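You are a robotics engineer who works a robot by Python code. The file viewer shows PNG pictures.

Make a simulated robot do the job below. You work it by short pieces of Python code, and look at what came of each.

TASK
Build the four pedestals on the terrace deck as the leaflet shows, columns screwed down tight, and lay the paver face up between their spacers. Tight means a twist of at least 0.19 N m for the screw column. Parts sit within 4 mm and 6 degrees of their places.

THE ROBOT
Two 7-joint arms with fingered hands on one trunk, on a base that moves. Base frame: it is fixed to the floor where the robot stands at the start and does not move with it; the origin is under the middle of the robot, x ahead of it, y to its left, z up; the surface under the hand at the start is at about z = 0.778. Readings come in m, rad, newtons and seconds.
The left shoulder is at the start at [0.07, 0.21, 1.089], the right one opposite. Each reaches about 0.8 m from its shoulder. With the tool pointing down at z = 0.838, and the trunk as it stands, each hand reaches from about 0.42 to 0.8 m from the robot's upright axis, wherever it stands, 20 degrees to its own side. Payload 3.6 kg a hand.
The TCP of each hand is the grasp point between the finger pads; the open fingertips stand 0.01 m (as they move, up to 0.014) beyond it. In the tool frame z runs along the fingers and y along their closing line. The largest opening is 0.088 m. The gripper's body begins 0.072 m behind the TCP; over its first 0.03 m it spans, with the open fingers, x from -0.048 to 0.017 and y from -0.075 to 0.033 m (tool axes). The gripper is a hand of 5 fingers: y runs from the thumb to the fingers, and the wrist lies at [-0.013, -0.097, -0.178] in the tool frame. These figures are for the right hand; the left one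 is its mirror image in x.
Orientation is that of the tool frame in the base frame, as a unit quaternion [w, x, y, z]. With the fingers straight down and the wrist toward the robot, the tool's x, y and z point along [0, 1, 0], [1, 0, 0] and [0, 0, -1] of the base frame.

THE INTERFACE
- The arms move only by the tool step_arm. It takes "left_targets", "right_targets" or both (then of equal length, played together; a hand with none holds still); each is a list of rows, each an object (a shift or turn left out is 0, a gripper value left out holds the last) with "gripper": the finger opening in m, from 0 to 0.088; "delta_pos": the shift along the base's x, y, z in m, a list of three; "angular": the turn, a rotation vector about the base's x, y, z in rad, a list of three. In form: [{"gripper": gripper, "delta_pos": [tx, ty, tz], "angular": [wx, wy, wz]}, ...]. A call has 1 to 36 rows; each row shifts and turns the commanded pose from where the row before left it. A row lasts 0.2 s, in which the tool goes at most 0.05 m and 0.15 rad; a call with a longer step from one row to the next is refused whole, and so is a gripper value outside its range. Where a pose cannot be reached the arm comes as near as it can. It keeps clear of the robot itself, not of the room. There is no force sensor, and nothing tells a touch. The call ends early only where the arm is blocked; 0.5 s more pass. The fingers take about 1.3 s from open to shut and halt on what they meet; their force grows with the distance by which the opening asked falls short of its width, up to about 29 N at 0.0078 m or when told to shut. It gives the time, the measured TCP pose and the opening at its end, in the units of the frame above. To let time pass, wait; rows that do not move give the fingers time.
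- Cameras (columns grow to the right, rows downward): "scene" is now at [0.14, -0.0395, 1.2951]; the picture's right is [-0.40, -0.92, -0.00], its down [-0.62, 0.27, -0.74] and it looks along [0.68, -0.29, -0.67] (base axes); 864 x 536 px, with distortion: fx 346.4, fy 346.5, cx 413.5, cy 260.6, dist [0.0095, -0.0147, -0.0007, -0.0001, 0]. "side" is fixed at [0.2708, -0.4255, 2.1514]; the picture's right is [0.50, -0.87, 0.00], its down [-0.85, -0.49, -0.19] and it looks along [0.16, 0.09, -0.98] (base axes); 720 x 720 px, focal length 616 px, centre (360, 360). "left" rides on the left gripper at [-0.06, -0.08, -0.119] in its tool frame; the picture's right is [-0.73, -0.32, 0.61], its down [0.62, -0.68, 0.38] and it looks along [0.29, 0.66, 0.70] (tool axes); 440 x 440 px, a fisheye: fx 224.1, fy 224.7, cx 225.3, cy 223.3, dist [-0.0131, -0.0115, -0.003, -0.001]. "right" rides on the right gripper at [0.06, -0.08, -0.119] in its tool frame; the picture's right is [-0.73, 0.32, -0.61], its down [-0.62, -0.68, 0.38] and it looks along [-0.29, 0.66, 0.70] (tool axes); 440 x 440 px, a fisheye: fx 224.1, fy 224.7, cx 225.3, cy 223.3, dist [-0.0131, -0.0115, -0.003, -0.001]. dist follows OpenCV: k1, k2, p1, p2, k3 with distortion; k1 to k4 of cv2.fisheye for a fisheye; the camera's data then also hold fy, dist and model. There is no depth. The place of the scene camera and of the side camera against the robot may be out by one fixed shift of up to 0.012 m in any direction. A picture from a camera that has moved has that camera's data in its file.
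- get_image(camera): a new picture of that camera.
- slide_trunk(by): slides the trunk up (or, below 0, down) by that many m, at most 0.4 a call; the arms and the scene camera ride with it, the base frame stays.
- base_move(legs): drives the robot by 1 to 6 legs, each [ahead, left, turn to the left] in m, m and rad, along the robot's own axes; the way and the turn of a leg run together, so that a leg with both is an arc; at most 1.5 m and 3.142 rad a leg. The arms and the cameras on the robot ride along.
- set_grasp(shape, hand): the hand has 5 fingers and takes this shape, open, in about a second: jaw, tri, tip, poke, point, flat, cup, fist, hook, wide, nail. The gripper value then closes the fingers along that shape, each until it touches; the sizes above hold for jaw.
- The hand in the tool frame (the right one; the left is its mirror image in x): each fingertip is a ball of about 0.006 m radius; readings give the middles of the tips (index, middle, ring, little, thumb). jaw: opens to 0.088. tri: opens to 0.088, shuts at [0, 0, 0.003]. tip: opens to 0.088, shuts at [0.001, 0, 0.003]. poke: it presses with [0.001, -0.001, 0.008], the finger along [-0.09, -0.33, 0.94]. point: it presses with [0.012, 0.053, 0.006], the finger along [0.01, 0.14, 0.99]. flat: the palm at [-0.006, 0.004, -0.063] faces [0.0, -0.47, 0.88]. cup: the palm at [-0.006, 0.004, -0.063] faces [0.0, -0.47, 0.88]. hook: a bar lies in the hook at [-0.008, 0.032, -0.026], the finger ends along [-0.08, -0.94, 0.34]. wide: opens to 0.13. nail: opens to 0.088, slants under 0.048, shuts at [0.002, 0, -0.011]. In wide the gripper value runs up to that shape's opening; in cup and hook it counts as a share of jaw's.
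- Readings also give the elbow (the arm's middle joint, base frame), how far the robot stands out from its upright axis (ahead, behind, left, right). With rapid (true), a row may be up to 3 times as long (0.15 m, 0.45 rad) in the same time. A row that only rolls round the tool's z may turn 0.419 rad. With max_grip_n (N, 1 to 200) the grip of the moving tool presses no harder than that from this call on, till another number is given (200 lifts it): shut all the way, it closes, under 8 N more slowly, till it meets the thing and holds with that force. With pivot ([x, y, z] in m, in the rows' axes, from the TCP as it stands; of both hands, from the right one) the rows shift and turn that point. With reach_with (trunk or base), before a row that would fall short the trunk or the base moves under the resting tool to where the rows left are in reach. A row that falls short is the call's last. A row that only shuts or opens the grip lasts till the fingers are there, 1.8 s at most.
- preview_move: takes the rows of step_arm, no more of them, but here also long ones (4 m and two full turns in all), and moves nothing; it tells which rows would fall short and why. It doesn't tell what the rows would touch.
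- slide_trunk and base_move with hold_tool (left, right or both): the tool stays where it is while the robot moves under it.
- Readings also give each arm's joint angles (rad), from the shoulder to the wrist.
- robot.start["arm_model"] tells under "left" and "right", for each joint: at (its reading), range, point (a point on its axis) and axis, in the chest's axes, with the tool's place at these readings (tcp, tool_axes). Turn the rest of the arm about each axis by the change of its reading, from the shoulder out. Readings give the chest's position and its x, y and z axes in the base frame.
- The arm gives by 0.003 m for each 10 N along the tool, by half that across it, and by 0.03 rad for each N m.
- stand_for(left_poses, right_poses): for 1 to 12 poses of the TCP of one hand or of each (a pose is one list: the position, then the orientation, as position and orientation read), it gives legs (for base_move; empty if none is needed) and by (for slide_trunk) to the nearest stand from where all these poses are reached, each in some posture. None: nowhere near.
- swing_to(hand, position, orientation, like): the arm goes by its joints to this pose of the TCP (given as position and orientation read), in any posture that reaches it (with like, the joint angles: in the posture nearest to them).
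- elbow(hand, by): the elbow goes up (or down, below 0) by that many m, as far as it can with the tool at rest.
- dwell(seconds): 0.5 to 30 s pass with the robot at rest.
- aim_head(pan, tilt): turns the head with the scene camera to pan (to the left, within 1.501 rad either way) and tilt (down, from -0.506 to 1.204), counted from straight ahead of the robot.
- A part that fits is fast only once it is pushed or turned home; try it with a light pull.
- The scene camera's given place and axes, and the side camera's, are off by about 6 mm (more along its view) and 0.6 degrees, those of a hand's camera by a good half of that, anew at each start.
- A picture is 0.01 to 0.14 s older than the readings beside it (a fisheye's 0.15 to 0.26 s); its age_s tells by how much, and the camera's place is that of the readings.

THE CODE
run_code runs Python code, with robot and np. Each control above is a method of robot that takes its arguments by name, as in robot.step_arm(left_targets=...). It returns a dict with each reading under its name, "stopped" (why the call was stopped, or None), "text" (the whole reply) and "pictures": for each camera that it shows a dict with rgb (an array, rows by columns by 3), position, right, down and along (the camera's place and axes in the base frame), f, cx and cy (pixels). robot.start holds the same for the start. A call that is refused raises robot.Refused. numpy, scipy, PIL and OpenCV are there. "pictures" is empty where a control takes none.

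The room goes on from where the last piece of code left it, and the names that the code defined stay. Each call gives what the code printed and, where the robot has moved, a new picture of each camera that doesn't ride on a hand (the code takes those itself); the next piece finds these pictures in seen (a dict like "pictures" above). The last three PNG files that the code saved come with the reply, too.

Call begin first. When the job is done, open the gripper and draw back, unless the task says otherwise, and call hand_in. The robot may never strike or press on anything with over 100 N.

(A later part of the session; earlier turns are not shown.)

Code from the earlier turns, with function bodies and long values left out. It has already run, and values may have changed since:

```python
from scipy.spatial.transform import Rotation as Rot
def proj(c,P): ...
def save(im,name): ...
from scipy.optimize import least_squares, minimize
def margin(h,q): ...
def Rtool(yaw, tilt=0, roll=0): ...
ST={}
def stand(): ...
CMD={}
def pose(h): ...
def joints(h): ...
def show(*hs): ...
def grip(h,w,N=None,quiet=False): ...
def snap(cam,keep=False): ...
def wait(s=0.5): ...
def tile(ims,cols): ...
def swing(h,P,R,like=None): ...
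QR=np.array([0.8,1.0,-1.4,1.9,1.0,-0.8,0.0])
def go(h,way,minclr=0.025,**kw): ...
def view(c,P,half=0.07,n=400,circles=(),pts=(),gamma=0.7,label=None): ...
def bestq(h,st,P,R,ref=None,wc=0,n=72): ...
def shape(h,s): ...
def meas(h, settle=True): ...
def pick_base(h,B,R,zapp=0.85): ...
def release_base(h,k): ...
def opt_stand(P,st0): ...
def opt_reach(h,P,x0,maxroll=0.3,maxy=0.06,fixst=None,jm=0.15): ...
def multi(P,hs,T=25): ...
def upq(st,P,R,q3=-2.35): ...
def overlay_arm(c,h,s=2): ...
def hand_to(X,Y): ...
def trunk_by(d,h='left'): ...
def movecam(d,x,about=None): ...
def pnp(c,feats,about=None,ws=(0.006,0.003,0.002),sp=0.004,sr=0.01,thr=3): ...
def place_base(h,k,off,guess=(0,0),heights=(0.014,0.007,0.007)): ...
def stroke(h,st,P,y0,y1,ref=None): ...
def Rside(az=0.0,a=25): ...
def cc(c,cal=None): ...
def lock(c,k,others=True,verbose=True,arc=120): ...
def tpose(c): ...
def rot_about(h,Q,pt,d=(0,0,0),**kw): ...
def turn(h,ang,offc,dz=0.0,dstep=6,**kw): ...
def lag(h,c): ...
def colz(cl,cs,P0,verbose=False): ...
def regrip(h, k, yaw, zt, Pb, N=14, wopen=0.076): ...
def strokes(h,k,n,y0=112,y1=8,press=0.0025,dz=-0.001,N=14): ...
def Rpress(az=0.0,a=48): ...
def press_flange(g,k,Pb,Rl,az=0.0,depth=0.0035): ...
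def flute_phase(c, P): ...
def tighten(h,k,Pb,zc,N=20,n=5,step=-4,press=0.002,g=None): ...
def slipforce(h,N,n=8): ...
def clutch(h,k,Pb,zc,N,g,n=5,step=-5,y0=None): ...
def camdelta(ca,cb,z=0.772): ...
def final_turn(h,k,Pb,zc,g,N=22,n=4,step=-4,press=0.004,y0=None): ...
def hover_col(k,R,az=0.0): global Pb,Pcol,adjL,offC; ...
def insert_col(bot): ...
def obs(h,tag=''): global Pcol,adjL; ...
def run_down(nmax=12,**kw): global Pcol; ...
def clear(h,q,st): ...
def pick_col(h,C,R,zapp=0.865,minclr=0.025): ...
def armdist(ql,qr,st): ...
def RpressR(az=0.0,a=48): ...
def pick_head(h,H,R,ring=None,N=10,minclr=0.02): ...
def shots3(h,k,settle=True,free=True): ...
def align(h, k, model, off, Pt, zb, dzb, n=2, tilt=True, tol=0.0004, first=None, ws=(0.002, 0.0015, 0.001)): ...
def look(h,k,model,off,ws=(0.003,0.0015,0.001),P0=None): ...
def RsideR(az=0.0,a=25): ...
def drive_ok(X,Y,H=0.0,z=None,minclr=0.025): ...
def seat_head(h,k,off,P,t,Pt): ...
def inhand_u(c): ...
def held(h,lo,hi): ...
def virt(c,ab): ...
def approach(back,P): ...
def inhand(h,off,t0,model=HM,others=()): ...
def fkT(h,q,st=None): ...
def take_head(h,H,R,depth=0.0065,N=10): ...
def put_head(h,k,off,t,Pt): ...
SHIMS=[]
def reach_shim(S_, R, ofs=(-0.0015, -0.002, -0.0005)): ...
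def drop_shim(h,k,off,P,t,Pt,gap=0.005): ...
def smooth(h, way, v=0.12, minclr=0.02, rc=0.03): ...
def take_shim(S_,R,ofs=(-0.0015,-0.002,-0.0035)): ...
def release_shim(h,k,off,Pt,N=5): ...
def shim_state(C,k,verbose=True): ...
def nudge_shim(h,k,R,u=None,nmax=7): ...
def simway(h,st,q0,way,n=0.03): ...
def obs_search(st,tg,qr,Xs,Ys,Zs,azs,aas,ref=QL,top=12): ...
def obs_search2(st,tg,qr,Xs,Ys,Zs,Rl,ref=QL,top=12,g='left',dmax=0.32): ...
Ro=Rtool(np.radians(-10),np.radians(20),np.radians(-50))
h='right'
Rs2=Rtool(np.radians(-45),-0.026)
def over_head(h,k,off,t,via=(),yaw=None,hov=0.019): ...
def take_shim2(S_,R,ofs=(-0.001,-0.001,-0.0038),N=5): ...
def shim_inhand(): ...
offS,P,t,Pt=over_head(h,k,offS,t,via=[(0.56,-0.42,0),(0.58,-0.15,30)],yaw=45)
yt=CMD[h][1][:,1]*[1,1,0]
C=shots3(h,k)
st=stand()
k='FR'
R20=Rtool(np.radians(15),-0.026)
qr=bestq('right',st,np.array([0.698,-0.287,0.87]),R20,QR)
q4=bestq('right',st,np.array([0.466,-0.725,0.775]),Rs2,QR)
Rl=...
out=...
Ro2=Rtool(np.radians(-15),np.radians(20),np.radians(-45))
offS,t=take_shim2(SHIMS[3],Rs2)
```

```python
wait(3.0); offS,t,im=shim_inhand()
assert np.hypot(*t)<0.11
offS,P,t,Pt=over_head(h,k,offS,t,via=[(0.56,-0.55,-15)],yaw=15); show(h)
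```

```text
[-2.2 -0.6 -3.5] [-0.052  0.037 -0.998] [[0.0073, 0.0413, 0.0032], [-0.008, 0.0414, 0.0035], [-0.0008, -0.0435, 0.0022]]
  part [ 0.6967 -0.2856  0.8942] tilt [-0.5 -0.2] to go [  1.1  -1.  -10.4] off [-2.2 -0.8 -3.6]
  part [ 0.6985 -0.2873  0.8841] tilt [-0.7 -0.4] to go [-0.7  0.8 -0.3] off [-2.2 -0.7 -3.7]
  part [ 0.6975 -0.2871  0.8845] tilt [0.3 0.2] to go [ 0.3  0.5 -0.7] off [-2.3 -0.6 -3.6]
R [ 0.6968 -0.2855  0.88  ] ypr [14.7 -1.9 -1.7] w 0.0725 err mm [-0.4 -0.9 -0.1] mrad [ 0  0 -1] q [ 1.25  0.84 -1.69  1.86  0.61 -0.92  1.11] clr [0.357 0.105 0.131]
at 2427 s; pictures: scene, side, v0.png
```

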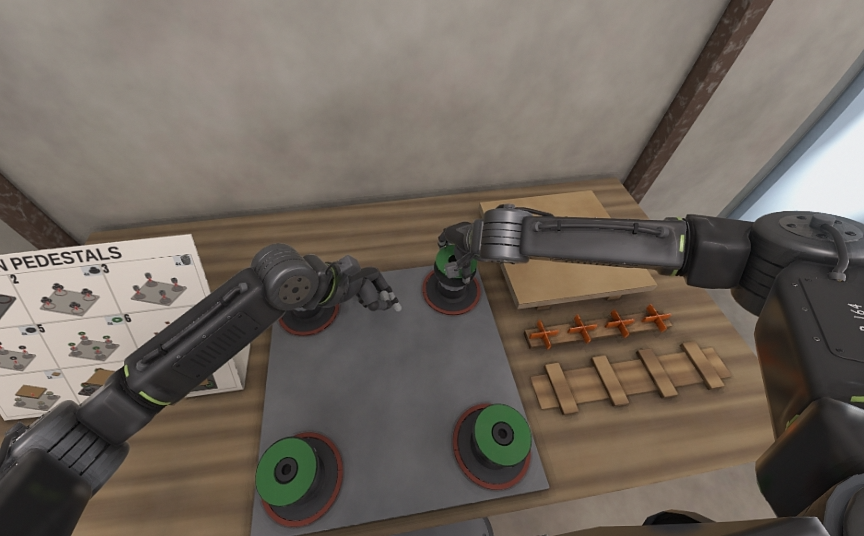

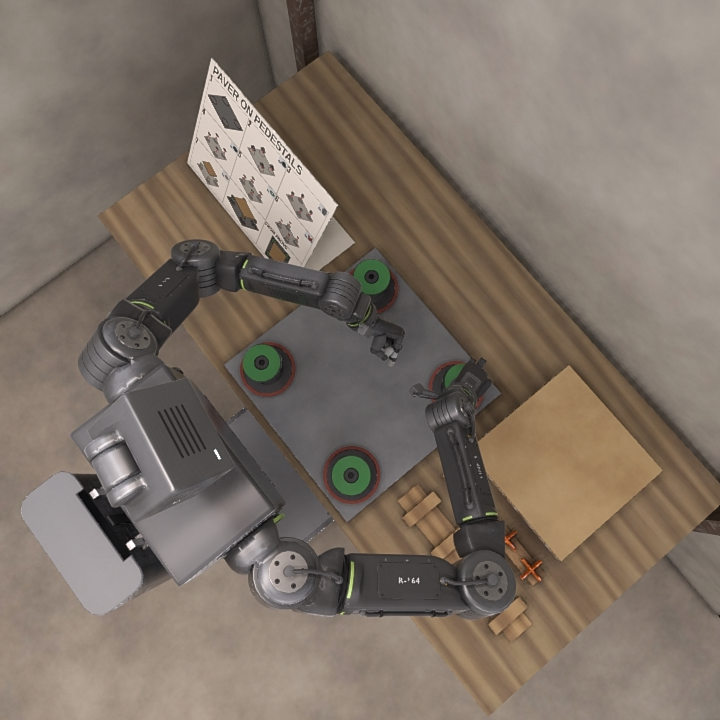

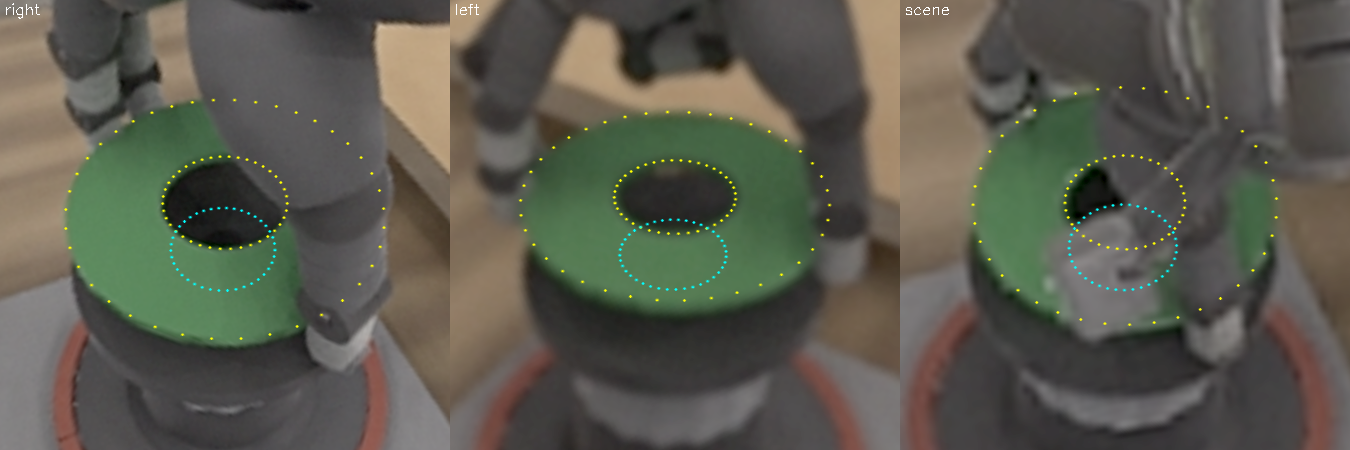

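```python
yt=CMD[h][1][:,1]*[1,1,0]
P,t=release_shim(h,k,offS,Pt+0.0012*yt)
C=shots3(h,k); shim_state(C,k)
```

```text
P [ 0.6976 -0.287   0.8846] tilt deg [0.3 0.1] n 210 inl 171 med 0.2
  tips over head [17.2 17.4 15.8]
  move [ 1.4  0.7 -9.3] -1.0 [7.2 7.3 7.2]
  P [ 0.7    -0.2872  0.875 ] tilt deg [-0.4  0.9] n 216 inl 189 med 0.21
  tips over head [6.9 7.  7.2]
  move [-1.1  0.9  0.3] 0.0 [7.2 7.3 7.5]
  P [ 0.6981 -0.2858  0.8654] tilt deg [0.3 0.1] n 285 inl 260 med 0.13
  shim [ 0.6981 -0.2858  0.8654] tilt [0.3 0.1] off hub [0.8 0.6]
at 2445 s; pictures: scene, side, v.png
```

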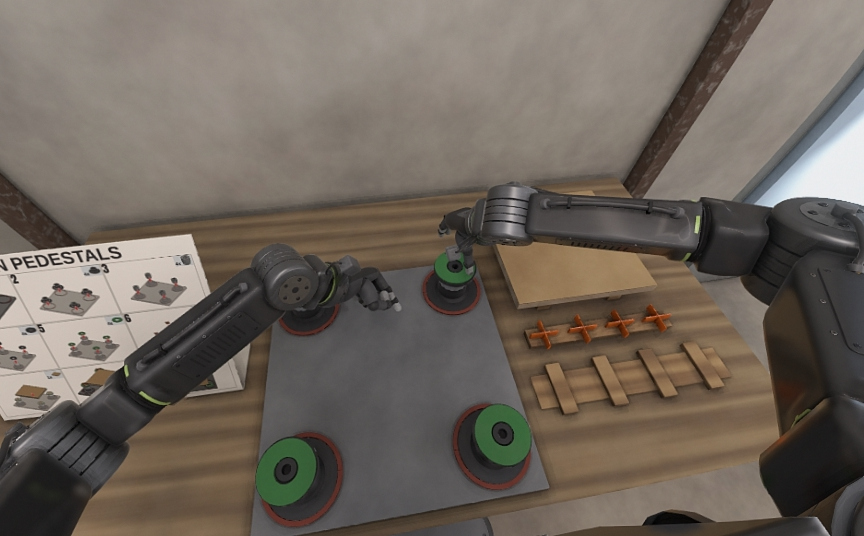

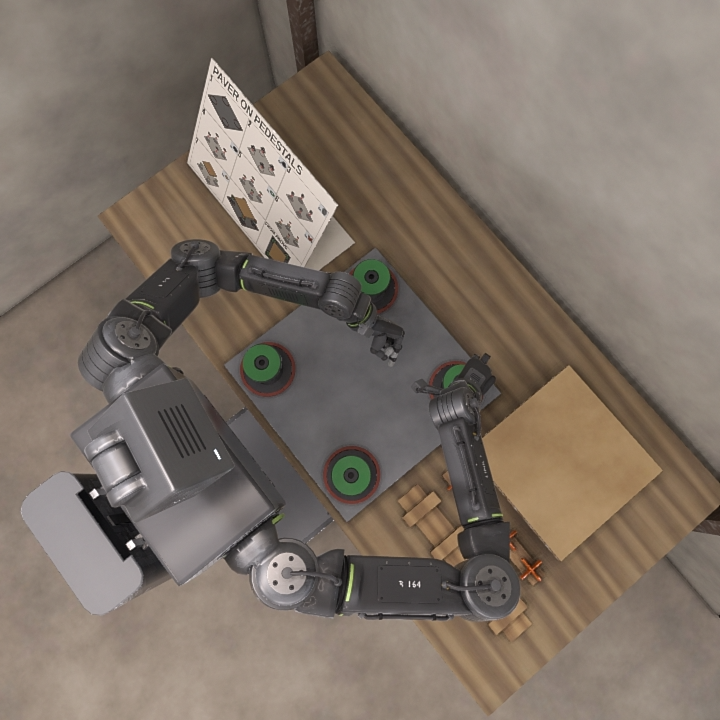

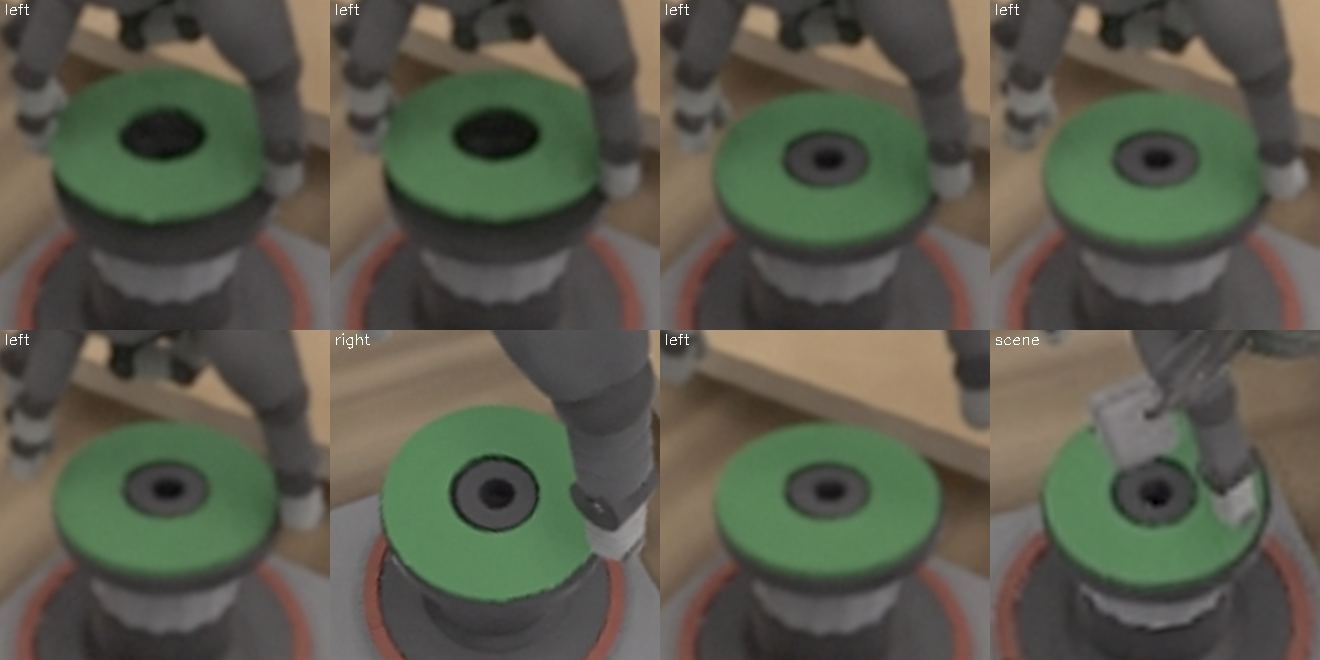

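```python
SP=[]
for P_,R_ in [((0.60,-0.45,0.90),Rtool(0,0)),((0.565,-0.47,0.83),Rtool(0,0)),((0.55,-0.50,0.825),Rtool(np.radians(-40),0)),((0.55,-0.60,0.83),Rtool(np.radians(20),0)),((0.50,-0.56,0.83),Rtool(0,-0.5))]:
    go('right',[(P_,R_)],quiet=True); SP.append(meas('right'))
show('right')
save(tile([c_['rgb'] for c_ in SP]+[snap('left')['rgb']],3),'v.png')
save(tile([view(c_,np.array([0.565,-0.44,0.785]),0.045,500) for c_ in SP[:3]]+[view(c_,np.array([0.565,-0.52,0.785]),0.045,500) for c_ in SP[2:]],3),'v1.png')
```

```text
R [ 0.5001 -0.5588  0.8291] ypr [ -0.3 -28.6  -0.2] w 0.08 err mm [-0.6  0.7 -1.1] mrad [-2  0 -3] q [ 1.38  1.63 -2.58  1.96  1.89  0.82 -0.51] clr [0.643 0.196 0.075]
at 2462 s; pictures: scene, side, v.png, v1.png
```

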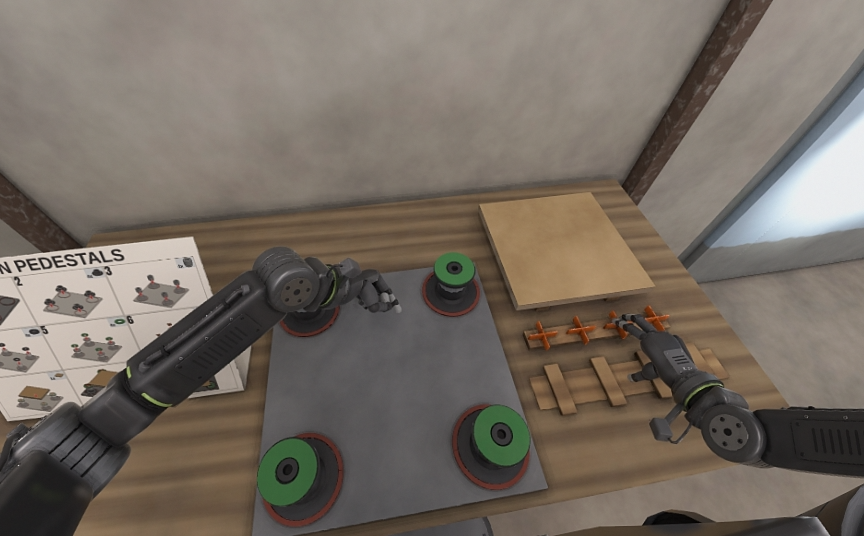

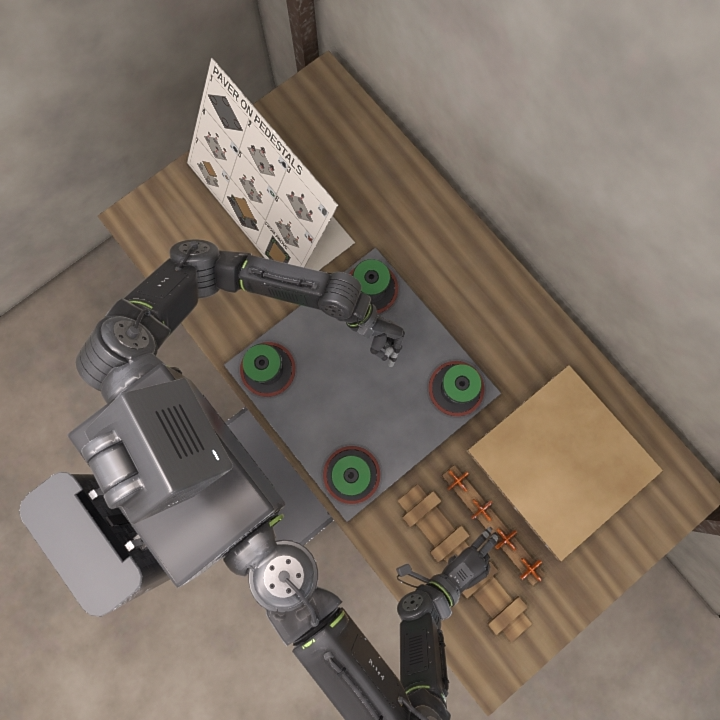

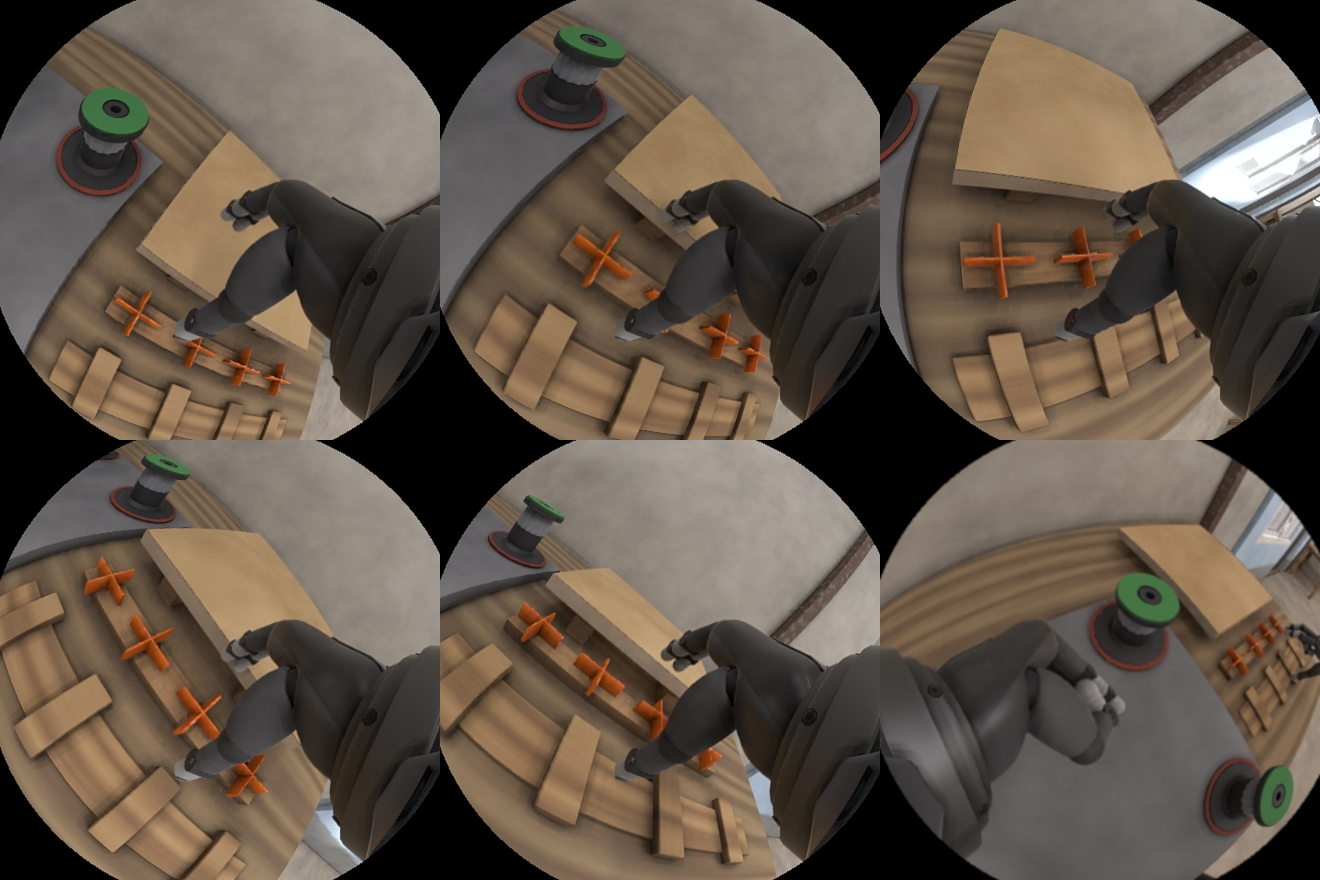

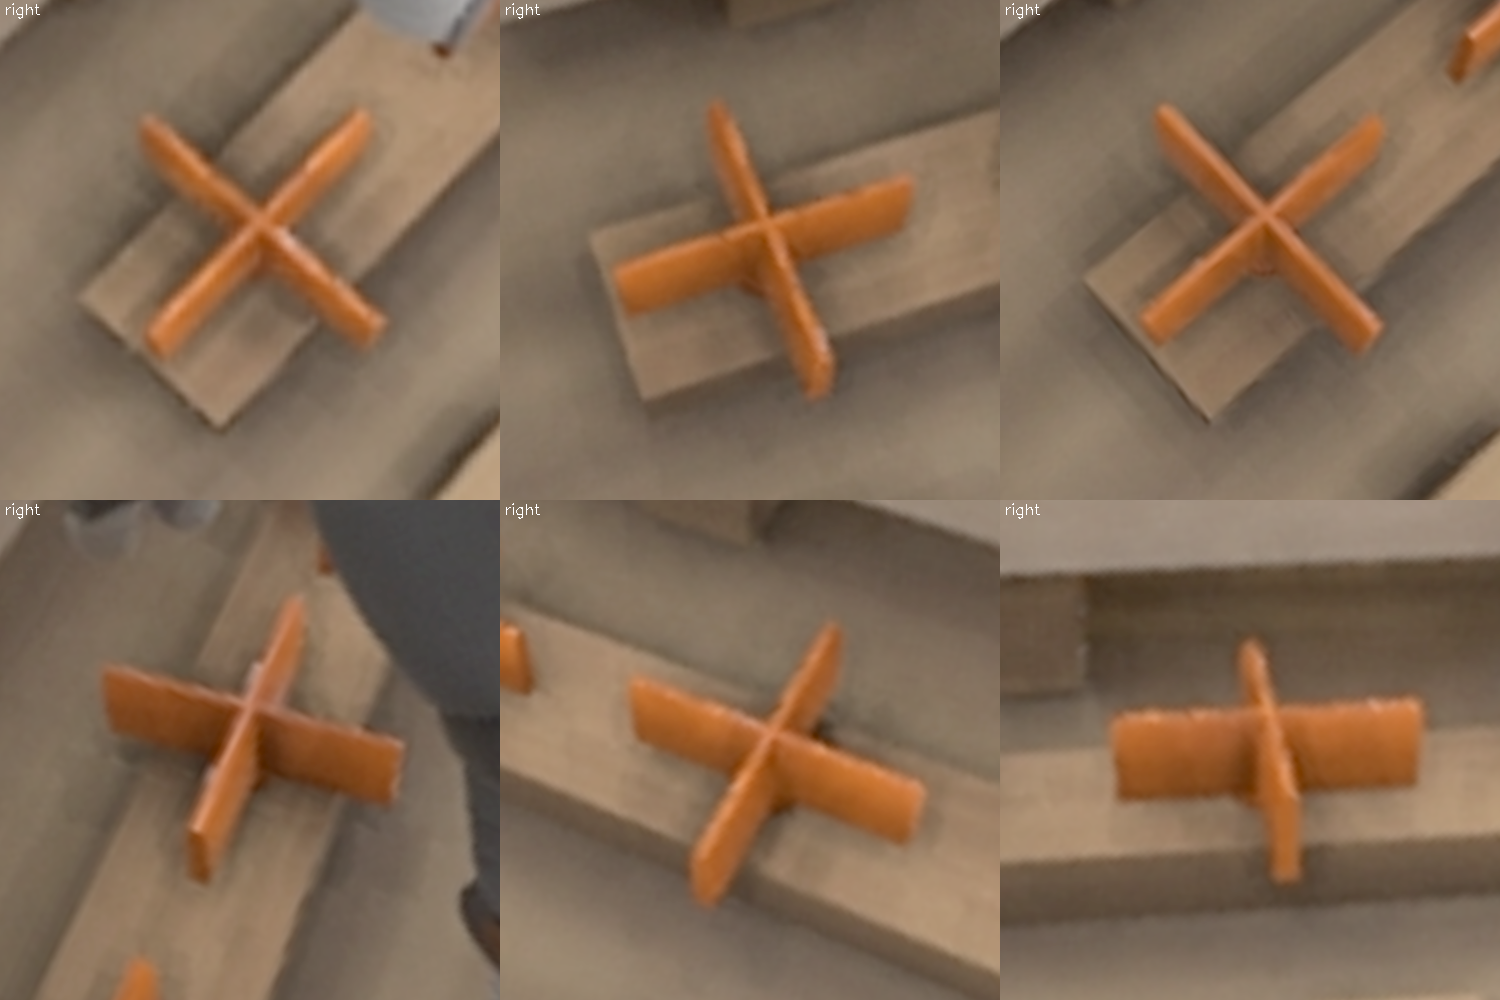

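```python
from scipy.ndimage import map_coordinates, gaussian_filter
def ochan(c):
    if 'och' not in c:
        I=c['rgb'].astype(float); c['och']=gaussian_filter(np.clip(I[...,0]-0.5*I[...,1]-0.5*I[...,2],0,None),0.5)
    return c['och']
SPD=dict(L=0.027,H=0.019,T=0.0016,r=0.0055,pl=0.014)   # half length, height, half thickness, peg radius, peg length; origin: centre of the underside
def sp_boxes(D): return [(np.array([0,0,D['H']/2]),np.array([D['L'],D['T'],D['H']/2])),(np.array([0,0,D['H']/2]),np.array([D['T'],D['L'],D['H']/2]))]
def sp_pt(s,D):
    # s rows: (kind, a, b, c): box kinds 0/1 with unit coordinates; kind 2: peg (cos, sin, depth share)
    B=sp_boxes(D); X=np.zeros((len(s),3))
    for i in (0,1): m=s[:,0]==i; X[m]=B[i][0]+s[m,1:4]*B[i][1]
    m=s[:,0]==2; X[m]=s[m,1:4]*[D['r'],D['r'],-D['pl']]
    return X
def hitbox(o,dv,c_,hs):
    with np.errstate(divide='ignore',invalid='ignore'):
        t1=(c_-hs-o)/dv; t2=(c_+hs-o)/dv
    return np.minimum(t1,t2).max(1)<=np.maximum(t1,t2).min(1)
def sp_samples(d,P,R,D,peg):
    o=R.T@(d['position']-P); B=sp_boxes(D); S_=[]; Tn=[]; Nn=[]
    for i,(c_,hs) in enumerate(B):
        for ax in range(3):
            a,b=[j for j in range(3) if j!=ax]
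            for sa in (-1,1):
                for sb in (-1,1):
                    fa=sa*(o[a]-c_[a])>hs[a]; fb=sb*(o[b]-c_[b])>hs[b]
                    if fa==fb: continue
                    n=max(1,int(2*hs[ax]/0.0022))
                    for u in (np.arange(n)+.5)/n*2-1:
                        if n>3 and abs(u)*hs[ax]>hs[ax]-0.0015: continue
                        v=np.zeros(3); v[ax]=u; v[a]=sa; v[b]=sb; S_.append([i,*v]); Tn.append(np.eye(3)[ax]); w=np.zeros(3); w[a]=sa; w[b]=sb; Nn.append(w)
    if peg:
        a0=np.arctan2(o[1],o[0])
        for sg in (-1,1):
            a=a0+sg*np.pi/2
            for u in np.linspace(0.15,0.9*peg,6): S_.append([2,np.cos(a),np.sin(a),u]); Tn.append([0,0,1.]); Nn.append([np.cos(a),np.sin(a),0])
        if peg>=1:
            for a in a0+np.linspace(-1.2,1.2,7): S_.append([2,np.cos(a),np.sin(a),1]); Tn.append([-np.sin(a),np.cos(a),0]); Nn.append([np.cos(a),np.sin(a),-1])
    S_=np.array(S_); Tn=np.array(Tn,float); Nn=np.array(Nn,float); X=sp_pt(S_,D); v=X-o; dist=np.linalg.norm(v,axis=1,keepdims=True); v/=dist
    n3=np.cross(Tn,v); n3/=np.linalg.norm(n3,axis=1,keepdims=True)+1e-9; n3*=np.sign((n3*Nn).sum(1,keepdims=True))
    ok=np.ones(len(X),bool); f=d['f']
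    for px in (0.3,1.5,3):
        dv=v+n3*px/f
        for c_,hs in B+[(np.array([0,0,-D['pl']*max(peg,0.2)/2]),np.array([D['r']*.8,D['r']*.8,D['pl']*max(peg,0.2)/2]))]:
            hh_=hitbox(o,dv,c_,hs)
            if c_[2]<0: hh_&=S_[:,0]!=2
            ok&=~hh_
    W=P+X@R.T; uv=proj(d,W); tt=proj(d,W+(Tn@R.T)*0.0005)-uv; nn=np.stack([tt[:,1],-tt[:,0]],1); nn/=np.linalg.norm(nn,axis=1,keepdims=True)+1e-9
    nn*=np.sign(((proj(d,W+(n3@R.T)*0.0005)-uv)*nn).sum(1,keepdims=True))
    return S_[ok],uv[ok],nn[ok],dist[ok,0]
def scan(I,uv,nn,w,thr):
    s=np.arange(-w-1,w+1.01,0.25); pts=uv[:,None]+nn[:,None]*s[None,:,None]
    pr=map_coordinates(I,[pts[...,1],pts[...,0]],order=1,mode='nearest'); g=(pr[:,:-4]-pr[:,4:]); s=s[2:-2]
    i=np.argmax(g,1); ok=(i>0)&(i<len(s)-1); i=np.clip(i,1,len(s)-2); r=np.arange(len(uv)); ok&=g[r,i]>thr
    ww=np.clip(g-0.6*g[r,i][:,None],0,None)*(np.abs(s[None]-s[i][:,None])<1.6); so=(ww*s).sum(1)/(ww.sum(1)+1e-9)
    return uv+nn*so[:,None],ok
def fitsp(shots,P,R,free='xyzw',dims='',D=None,peg=0,ws=(0.003,0.0015,0.001),verbose=True,thr=9):
    # free: x y z, t (tilt), w (yaw)
    D=dict(D or SPD); P=np.array(P,float); Ds=[cc(c) for c in shots]; m_=np.array(['x' in free,'y' in free,'z' in free,'t' in free,'t' in free,'w' in free]); dims=dims.split(); P00=P.copy()
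    def un(x):
        v=np.zeros(6); v[m_]=x[:m_.sum()]; D2=dict(D)
        for j,n in enumerate(dims): D2[n]=D[n]+x[m_.sum()+j]
        return P+v[:3],Rot.from_rotvec(v[3:]*30).as_matrix()@R,D2
    for w in ws:
        E=[]
        for c,d in zip(shots,Ds):
            s,uv,nn,dist=sp_samples(d,P,R,D,peg)
            if not len(s): continue
            q,ok=scan(ochan(c),uv,nn,max(1.5,w*d['f']/dist.mean()),thr); E.append((d,s[ok],q[ok],nn[ok]))
        def raw(x):
            Q,Ro,D2=un(x); return np.concatenate([((proj(d,Q+sp_pt(s,D2)@Ro.T)-q)*nn).sum(1) for d,s,q,nn in E if len(s)])
        def res(x):
            r=raw(x)/0.4; return np.concatenate([r/(1+r*r)**0.375*0.5,x/0.006])
        x=least_squares(res,np.zeros(m_.sum()+len(dims)),x_scale=1e-3).x; r=raw(x); P,R,D=un(x)
    if verbose: print('  sp',np.round(P,4),'rot deg',np.round(np.degrees(Rot.from_matrix(R).as_rotvec()),1),{n:round(D[n]*1000,2) for n in dims},'n',[len(e[1]) for e in E],'inl',int((np.abs(r)<0.6).sum()),'med',round(float(np.median(np.abs(r))),2))
    return P,R,D
def viewsp(c,P,R,D=None,peg=0,half=0.045,n=450,ctr=None):
    D=D or SPD; s=sp_samples(cc(c),P,R,D,peg)[0]; return view(c,P+[0,0,0.006] if ctr is None else ctr,half,n,pts=list(P+sp_pt(s,D)@R.T))
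P,R,D=fitsp(SP[:4],(0.565,-0.44,0.777),np.eye(3),'xyzw','L H T',ws=(0.005,0.003,0.0015,0.001))
P2,R2,D2=fitsp(SP[2:],(0.565,-0.52,0.777),np.eye(3),'xyzw','L H T',ws=(0.005,0.003,0.0015,0.001))
save(tile([viewsp(c_,P,R,D) for c_ in SP[:3]]+[viewsp(c_,P2,R2,D2) for c_ in SP[2:]],3),'v1.png')
```

```text
  sp [ 0.5662 -0.4438  0.7748] rot deg [ 0.  0. -0.] {'L': np.float64(27.83), 'H': np.float64(15.97), 'T': np.float64(1.51)} n [101, 96, 96, 83] inl 313 med 0.23
  sp [ 0.5663 -0.5238  0.7759] rot deg [0. 0. 0.] {'L': np.float64(27.91), 'H': np.float64(16.0), 'T': np.float64(1.53)} n [85, 93, 79] inl 219 med 0.24
at 2462 s; pictures: v1.png
```

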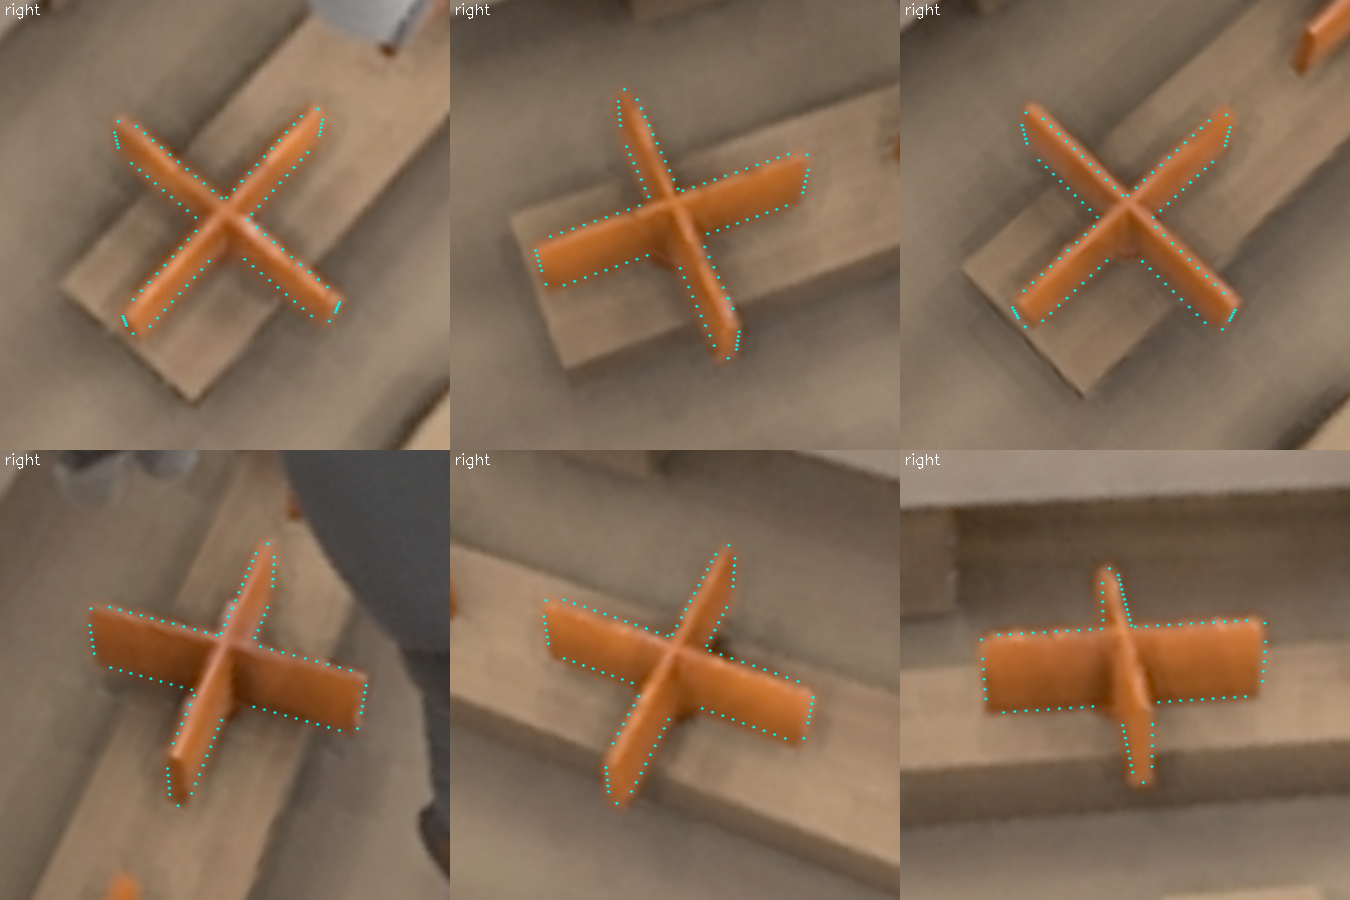

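```python
SPD.update(L=0.0279,H=0.016,T=0.0015)
SPS=[np.array([0.5662,-0.4438-0.08*i,0.7753]) for i in range(4)]
s=snap('scene'); sd=snap('side')
def boxpts(P,R,hs,n=25):
    out=[]
    for ax in range(3):
        a,b=[j for j in range(3) if j!=ax]
        for sa in (-1,1):
            for sb in (-1,1):
                for u in np.linspace(-1,1,n if ax<2 else 3):
                    v=np.zeros(3); v[ax]=u; v[a]=sa; v[b]=sb; out.append(P+R@(v*hs))
    return out
PV=np.array([0.777,-0.553,0.794]); PH=np.array([0.15,0.15,0.009])
save(tile([view(c_,PV,0.26,650,pts=boxpts(PV,np.eye(3),PH)) for c_ in (SP[2],SP[4],s,sd)],2),'v.png')
```

```text
at 2464 s; pictures: v.png
```

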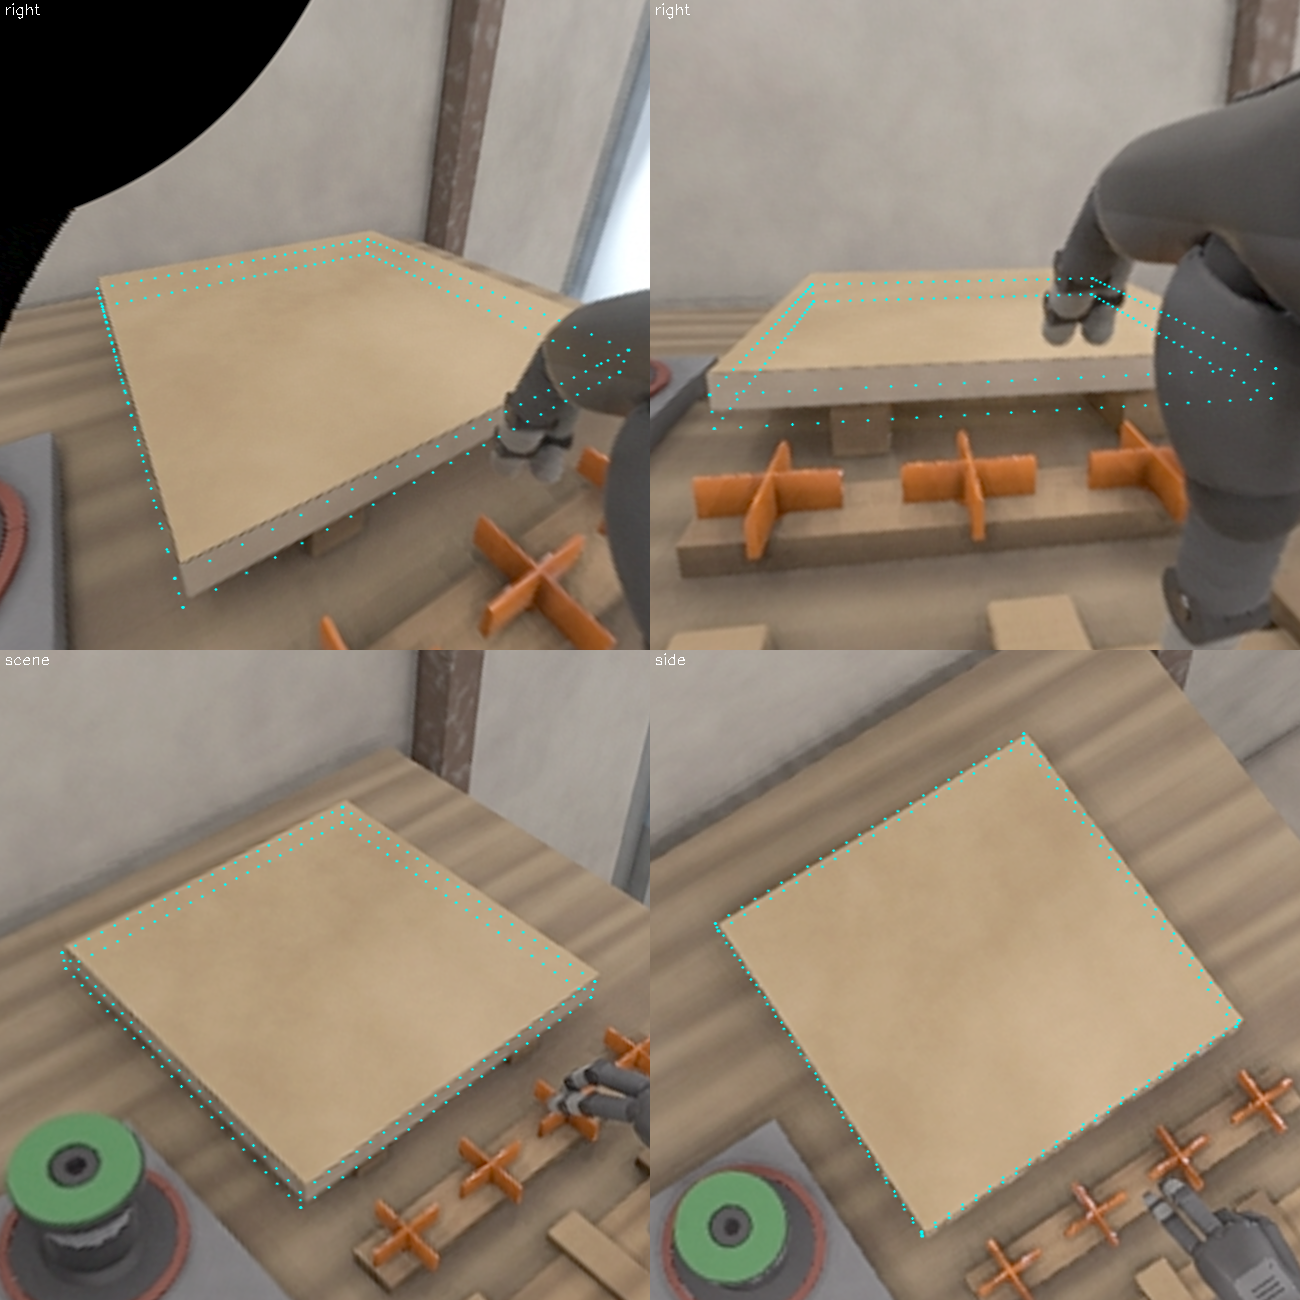

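```python
def lchan(c):
    if 'lch' not in c:
        I=c['rgb'].astype(float); c['lch']=gaussian_filter(I@[0.6,0.4,0.0]+0.7*(I[...,0]-I[...,2]),0.5)
    return c['lch']
def pv_samples(d,P,R,hs,n=30,bottom=True):
    # origin: centre of the top face; hs = (half x, half y, thickness)
    o=R.T@(d['position']-P); S_=[];Tn=[];Nn=[]
    for ax in (0,1):
        a=1-ax
        for sa in (-1,1):
            front=sa*o[a]>hs[a]
            for zz in ((0,-1) if front and bottom else (0,)):
                if zz==-1:
                    e=np.zeros(3); e[a]=sa*hs[a]; 
                    if np.linalg.norm(proj(d,P+R@e)-proj(d,P+R@(e-[0,0,hs[2]])))<3: continue
                for u in np.linspace(-0.97,0.97,n):
                    v=np.zeros(3); v[ax]=u; v[a]=sa; v[2]=zz; S_.append(v); Tn.append(np.eye(3)[ax]); w=np.zeros(3); w[a]=sa*(zz==0); w[2]=-1.0*(zz!=0); Nn.append(w)
    S_=np.array(S_); W=P+(S_*hs)@R.T; uv=proj(d,W); tt=proj(d,W+np.array(Tn)@R.T*0.0005)-uv; nn=np.stack([tt[:,1],-tt[:,0]],1); nn/=np.linalg.norm(nn,axis=1,keepdims=True)+1e-9
    nn*=np.sign(((proj(d,W+np.array(Nn)@R.T*0.0005)-uv)*nn).sum(1,keepdims=True))
    H_,W_=d['rgb'].shape[:2]; ok=(uv[:,0]>6)&(uv[:,0]<W_-6)&(uv[:,1]>6)&(uv[:,1]<H_-6)&((W-d['position'])@d['along']>0.02)
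    if W_==440: ok&=np.hypot(uv[:,0]-225,uv[:,1]-223)<225
    return S_[ok],uv[ok],nn[ok],np.linalg.norm(W-d['position'],axis=1)[ok]
def is_pv(c,uv):
    I=c['rgb'].astype(float); v=np.stack([map_coordinates(I[...,j],[uv[:,1],uv[:,0]],order=1,mode='nearest') for j in range(3)],1); return (v[:,0]>1.12*v[:,2])&(v[:,0]>v[:,1])&(v[:,0]<1.45*v[:,1])
def fitpv(shots,P,R,hs,free='xyzw',dims='',ws=(0.005,0.003,0.0015),verbose=True,thr=6,bottom=True,keep=None):
    hs=np.array(hs,float); P=np.array(P,float); Ds=[cc(c) for c in shots]; m_=np.array(['x' in free,'y' in free,'z' in free,'t' in free,'t' in free,'w' in free,'a' in dims,'b' in dims,'c' in dims])
    def un(x):
        v=np.zeros(9); v[m_]=x; return P+v[:3],Rot.from_rotvec(v[3:6]*6).as_matrix()@R,hs+v[6:]
    for w in ws:
        E=[]
        for c,d in zip(shots,Ds):
            s,uv,nn,dist=pv_samples(d,P,R,hs,bottom=bottom)
            if not len(s): continue
            q,ok=scan(lchan(c),uv,nn,max(1.5,w*d['f']/dist.mean()),thr); ok&=is_pv(c,q-nn*2.0)
            if keep is not None: ok&=keep(s)
            E.append((d,s[ok],q[ok],nn[ok]))
        def raw(x):
            Q,Ro,h2=un(x); return np.concatenate([((proj(d,Q+(s*h2)@Ro.T)-q)*nn).sum(1) for d,s,q,nn in E if len(s)])
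        def res(x):
            r=raw(x)/0.4; return np.concatenate([r/(1+r*r)**0.375*0.5,x/0.006])
        x=least_squares(res,np.zeros(m_.sum()),x_scale=1e-3).x; r=raw(x); P,R,hs=un(x)
    if verbose: print('  pv',np.round(P,4),'rot deg',np.round(np.degrees(Rot.from_matrix(R).as_rotvec()),2),np.round(hs*1000,1) if dims else '','n',[len(e[1]) for e in E],'inl',int((np.abs(r)<0.6).sum()),'med',round(float(np.median(np.abs(r))),2))
    return P,R,hs
def pvpts(c,P,R,hs): return list(P+(pv_samples(cc(c),P,R,hs)[0]*hs)@R.T)
s=lock(s,'FR')
P,R,hs=fitpv([s,sd],(0.777,-0.553,0.809),np.eye(3),(0.15,0.15,0.02),'xyzw','ab')
PV,PR,PH=fitpv(SP+[s,sd],P,R,hs,'xyzw','abc')
save(tile([view(c_,PV,0.26,650,pts=pvpts(c_,PV,PR,PH)) for c_ in (SP[2],SP[4],s,sd)],2),'v.png')
```

```text
lock scene [-0.1 -0.1 -0.   0.1  0.  -0.1] [48, 24, 31, 36, 36]
  pv [ 0.7714 -0.5528  0.8153] rot deg [0.   0.   0.06] [149.  148.8  20. ] n [174, 119] inl 285 med 0.1
  pv [ 0.7712 -0.5531  0.8158] rot deg [0.   0.   0.04] [148.7 148.5  20.2] n [126, 81, 116, 99, 110, 172, 118] inl 699 med 0.19
at 2464 s; pictures: v.png
```

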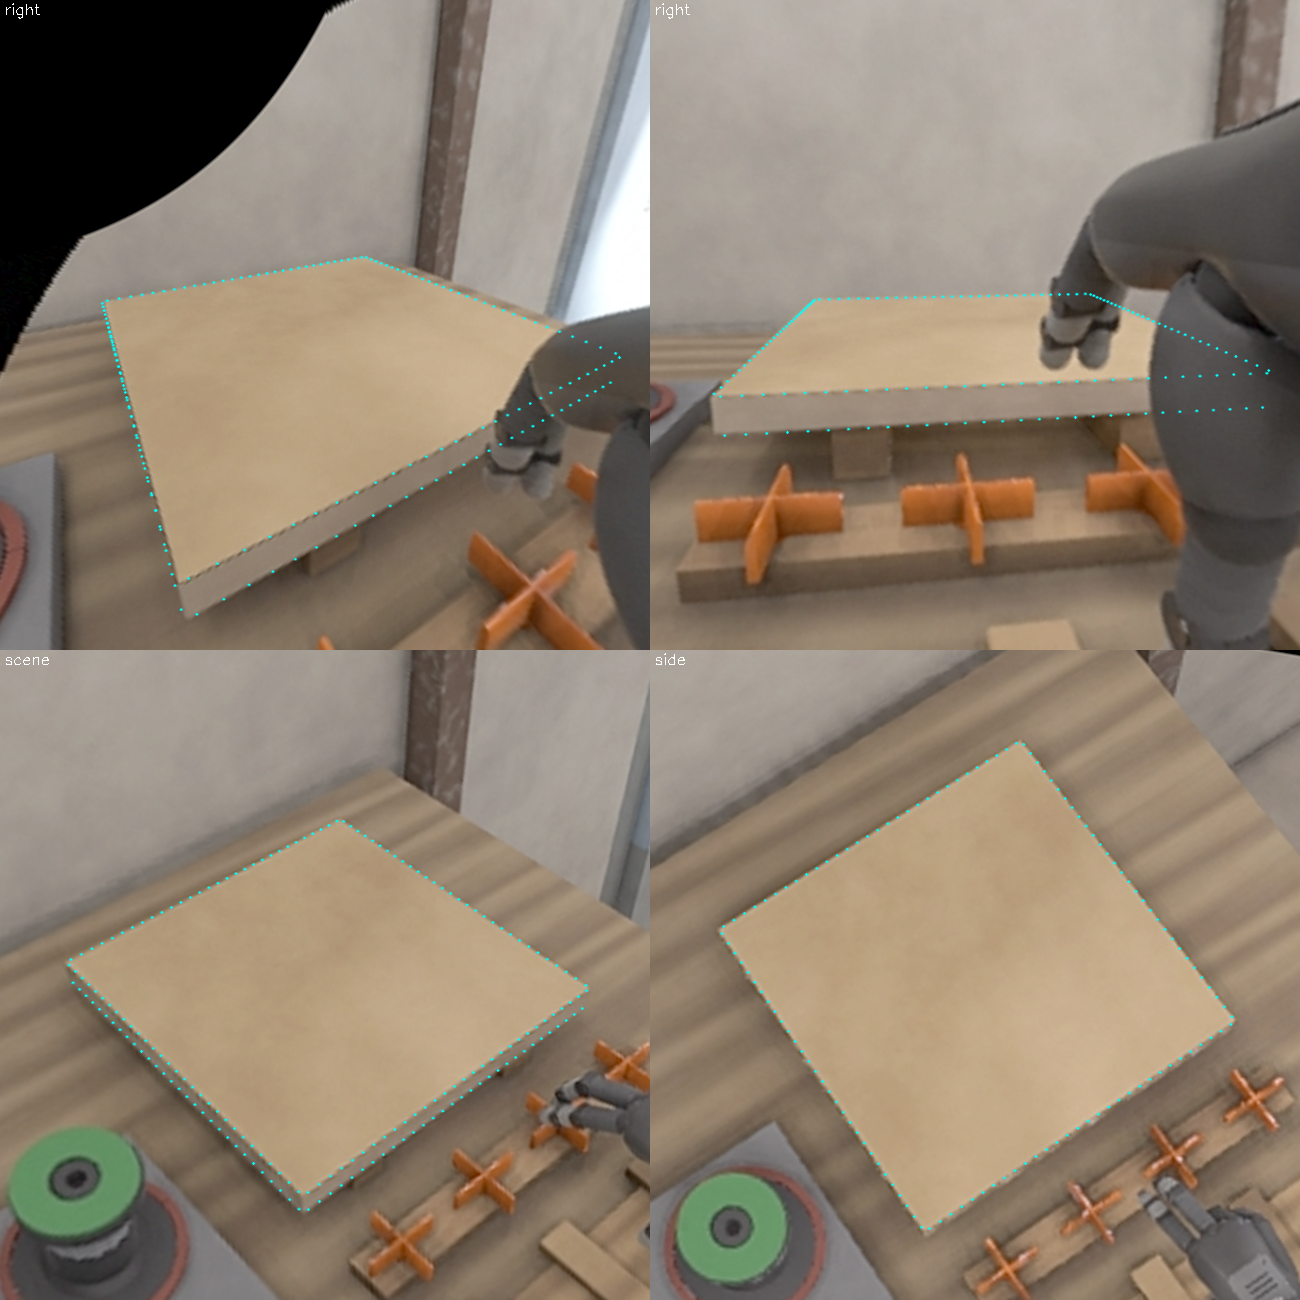

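```python
go('right',[((0.52,-0.56,0.93),CMD['right'][1])],quiet=True); show('right')
Rp=Rtool(np.radians(-45),0)
q=bestq('right',stand(),np.array([0.566,-0.50,0.93]),Rp,[1.3,1.5,-1.8,2.1,0.5,-0.9,1.6]); print(np.round(q,2))
swing('right',np.array([0.566,-0.50,0.93]),Rp,like=q)
shape('right','tip')
go('right',[((0.60,-0.40,0.90),Rtool(0,0))],quiet=True); meas('right')
ims=[]
for w in (0.04,0.025,0.015,0.008):
    grip('right',w,5,quiet=True); wait(); print(w,ST['right_grip_width'],ST['right_fingertips']); Pc=pose('right')[0]
    ims+=[view(snap('left'),Pc+[0,0,0.02],0.06,400),view(snap('right'),Pc+[0,0,0.01],0.05,400)]
save(tile(ims[0::2]+ims[1::2],4),'v.png')
```

```text
R [ 0.5196 -0.5599  0.9294] ypr [ -0.2 -28.4  -0. ] w 0.08 err mm [-0.4  0.1 -0.6] mrad [ 0  4 -1] q [ 1.18  1.94 -2.03  2.23  2.15  0.47 -0.8 ] clr [0.654 0.236 0.174]
[ 1.76  1.41 -2.2   2.29  0.63 -1.37  1.89]
R [ 0.566  -0.499   0.9293] ypr [-44.9   0.1  -0.1] w 0.08 err mm [ 0.   1.  -0.7] mrad [1 3 2] q [ 1.52  1.43 -1.96  2.29  0.61 -1.39  1.86] clr [0.519 0.215 0.179]
right tip [[0.0011, 0.0486, 0.0024], [-0.0082, -0.0026, -0.0357], [-0.0217, -0.0064, -0.0462], [-0.0311, -0.0062, -0.0535], [0.0003, -0.05, 0.0008]] 0.0751
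0.04 0.0397 [[0.0002, 0.0259, 0.0039], [-0.0085, -0.0033, -0.039], [-0.0217, -0.0064, -0.0462], [-0.03, -0.0068, -0.0522], [0.0004, -0.027, 0.0024]]
0.025 0.0247 [[0.0, 0.0187, 0.0034], [-0.0069, -0.0032, -0.0391], [-0.0217, -0.0064, -0.0462], [-0.0303, -0.0066, -0.0523], [0.0005, -0.0192, 0.0016]]
0.015 0.0126 [[-0.0005, 0.0126, 0.0042], [-0.0069, -0.0032, -0.0391], [-0.0217, -0.0064, -0.0462], [-0.0303, -0.0066, -0.0523], [0.0005, -0.0145, 0.0035]]
0.008 0.0074 [[0.001, 0.0101, 0.0023], [-0.007, -0.0028, -0.0392], [-0.0208, -0.0062, -0.0467], [-0.0306, -0.0068, -0.0519], [0.0003, -0.0102, 0.0021]]
at 2482 s; pictures: scene, side, v.png
```

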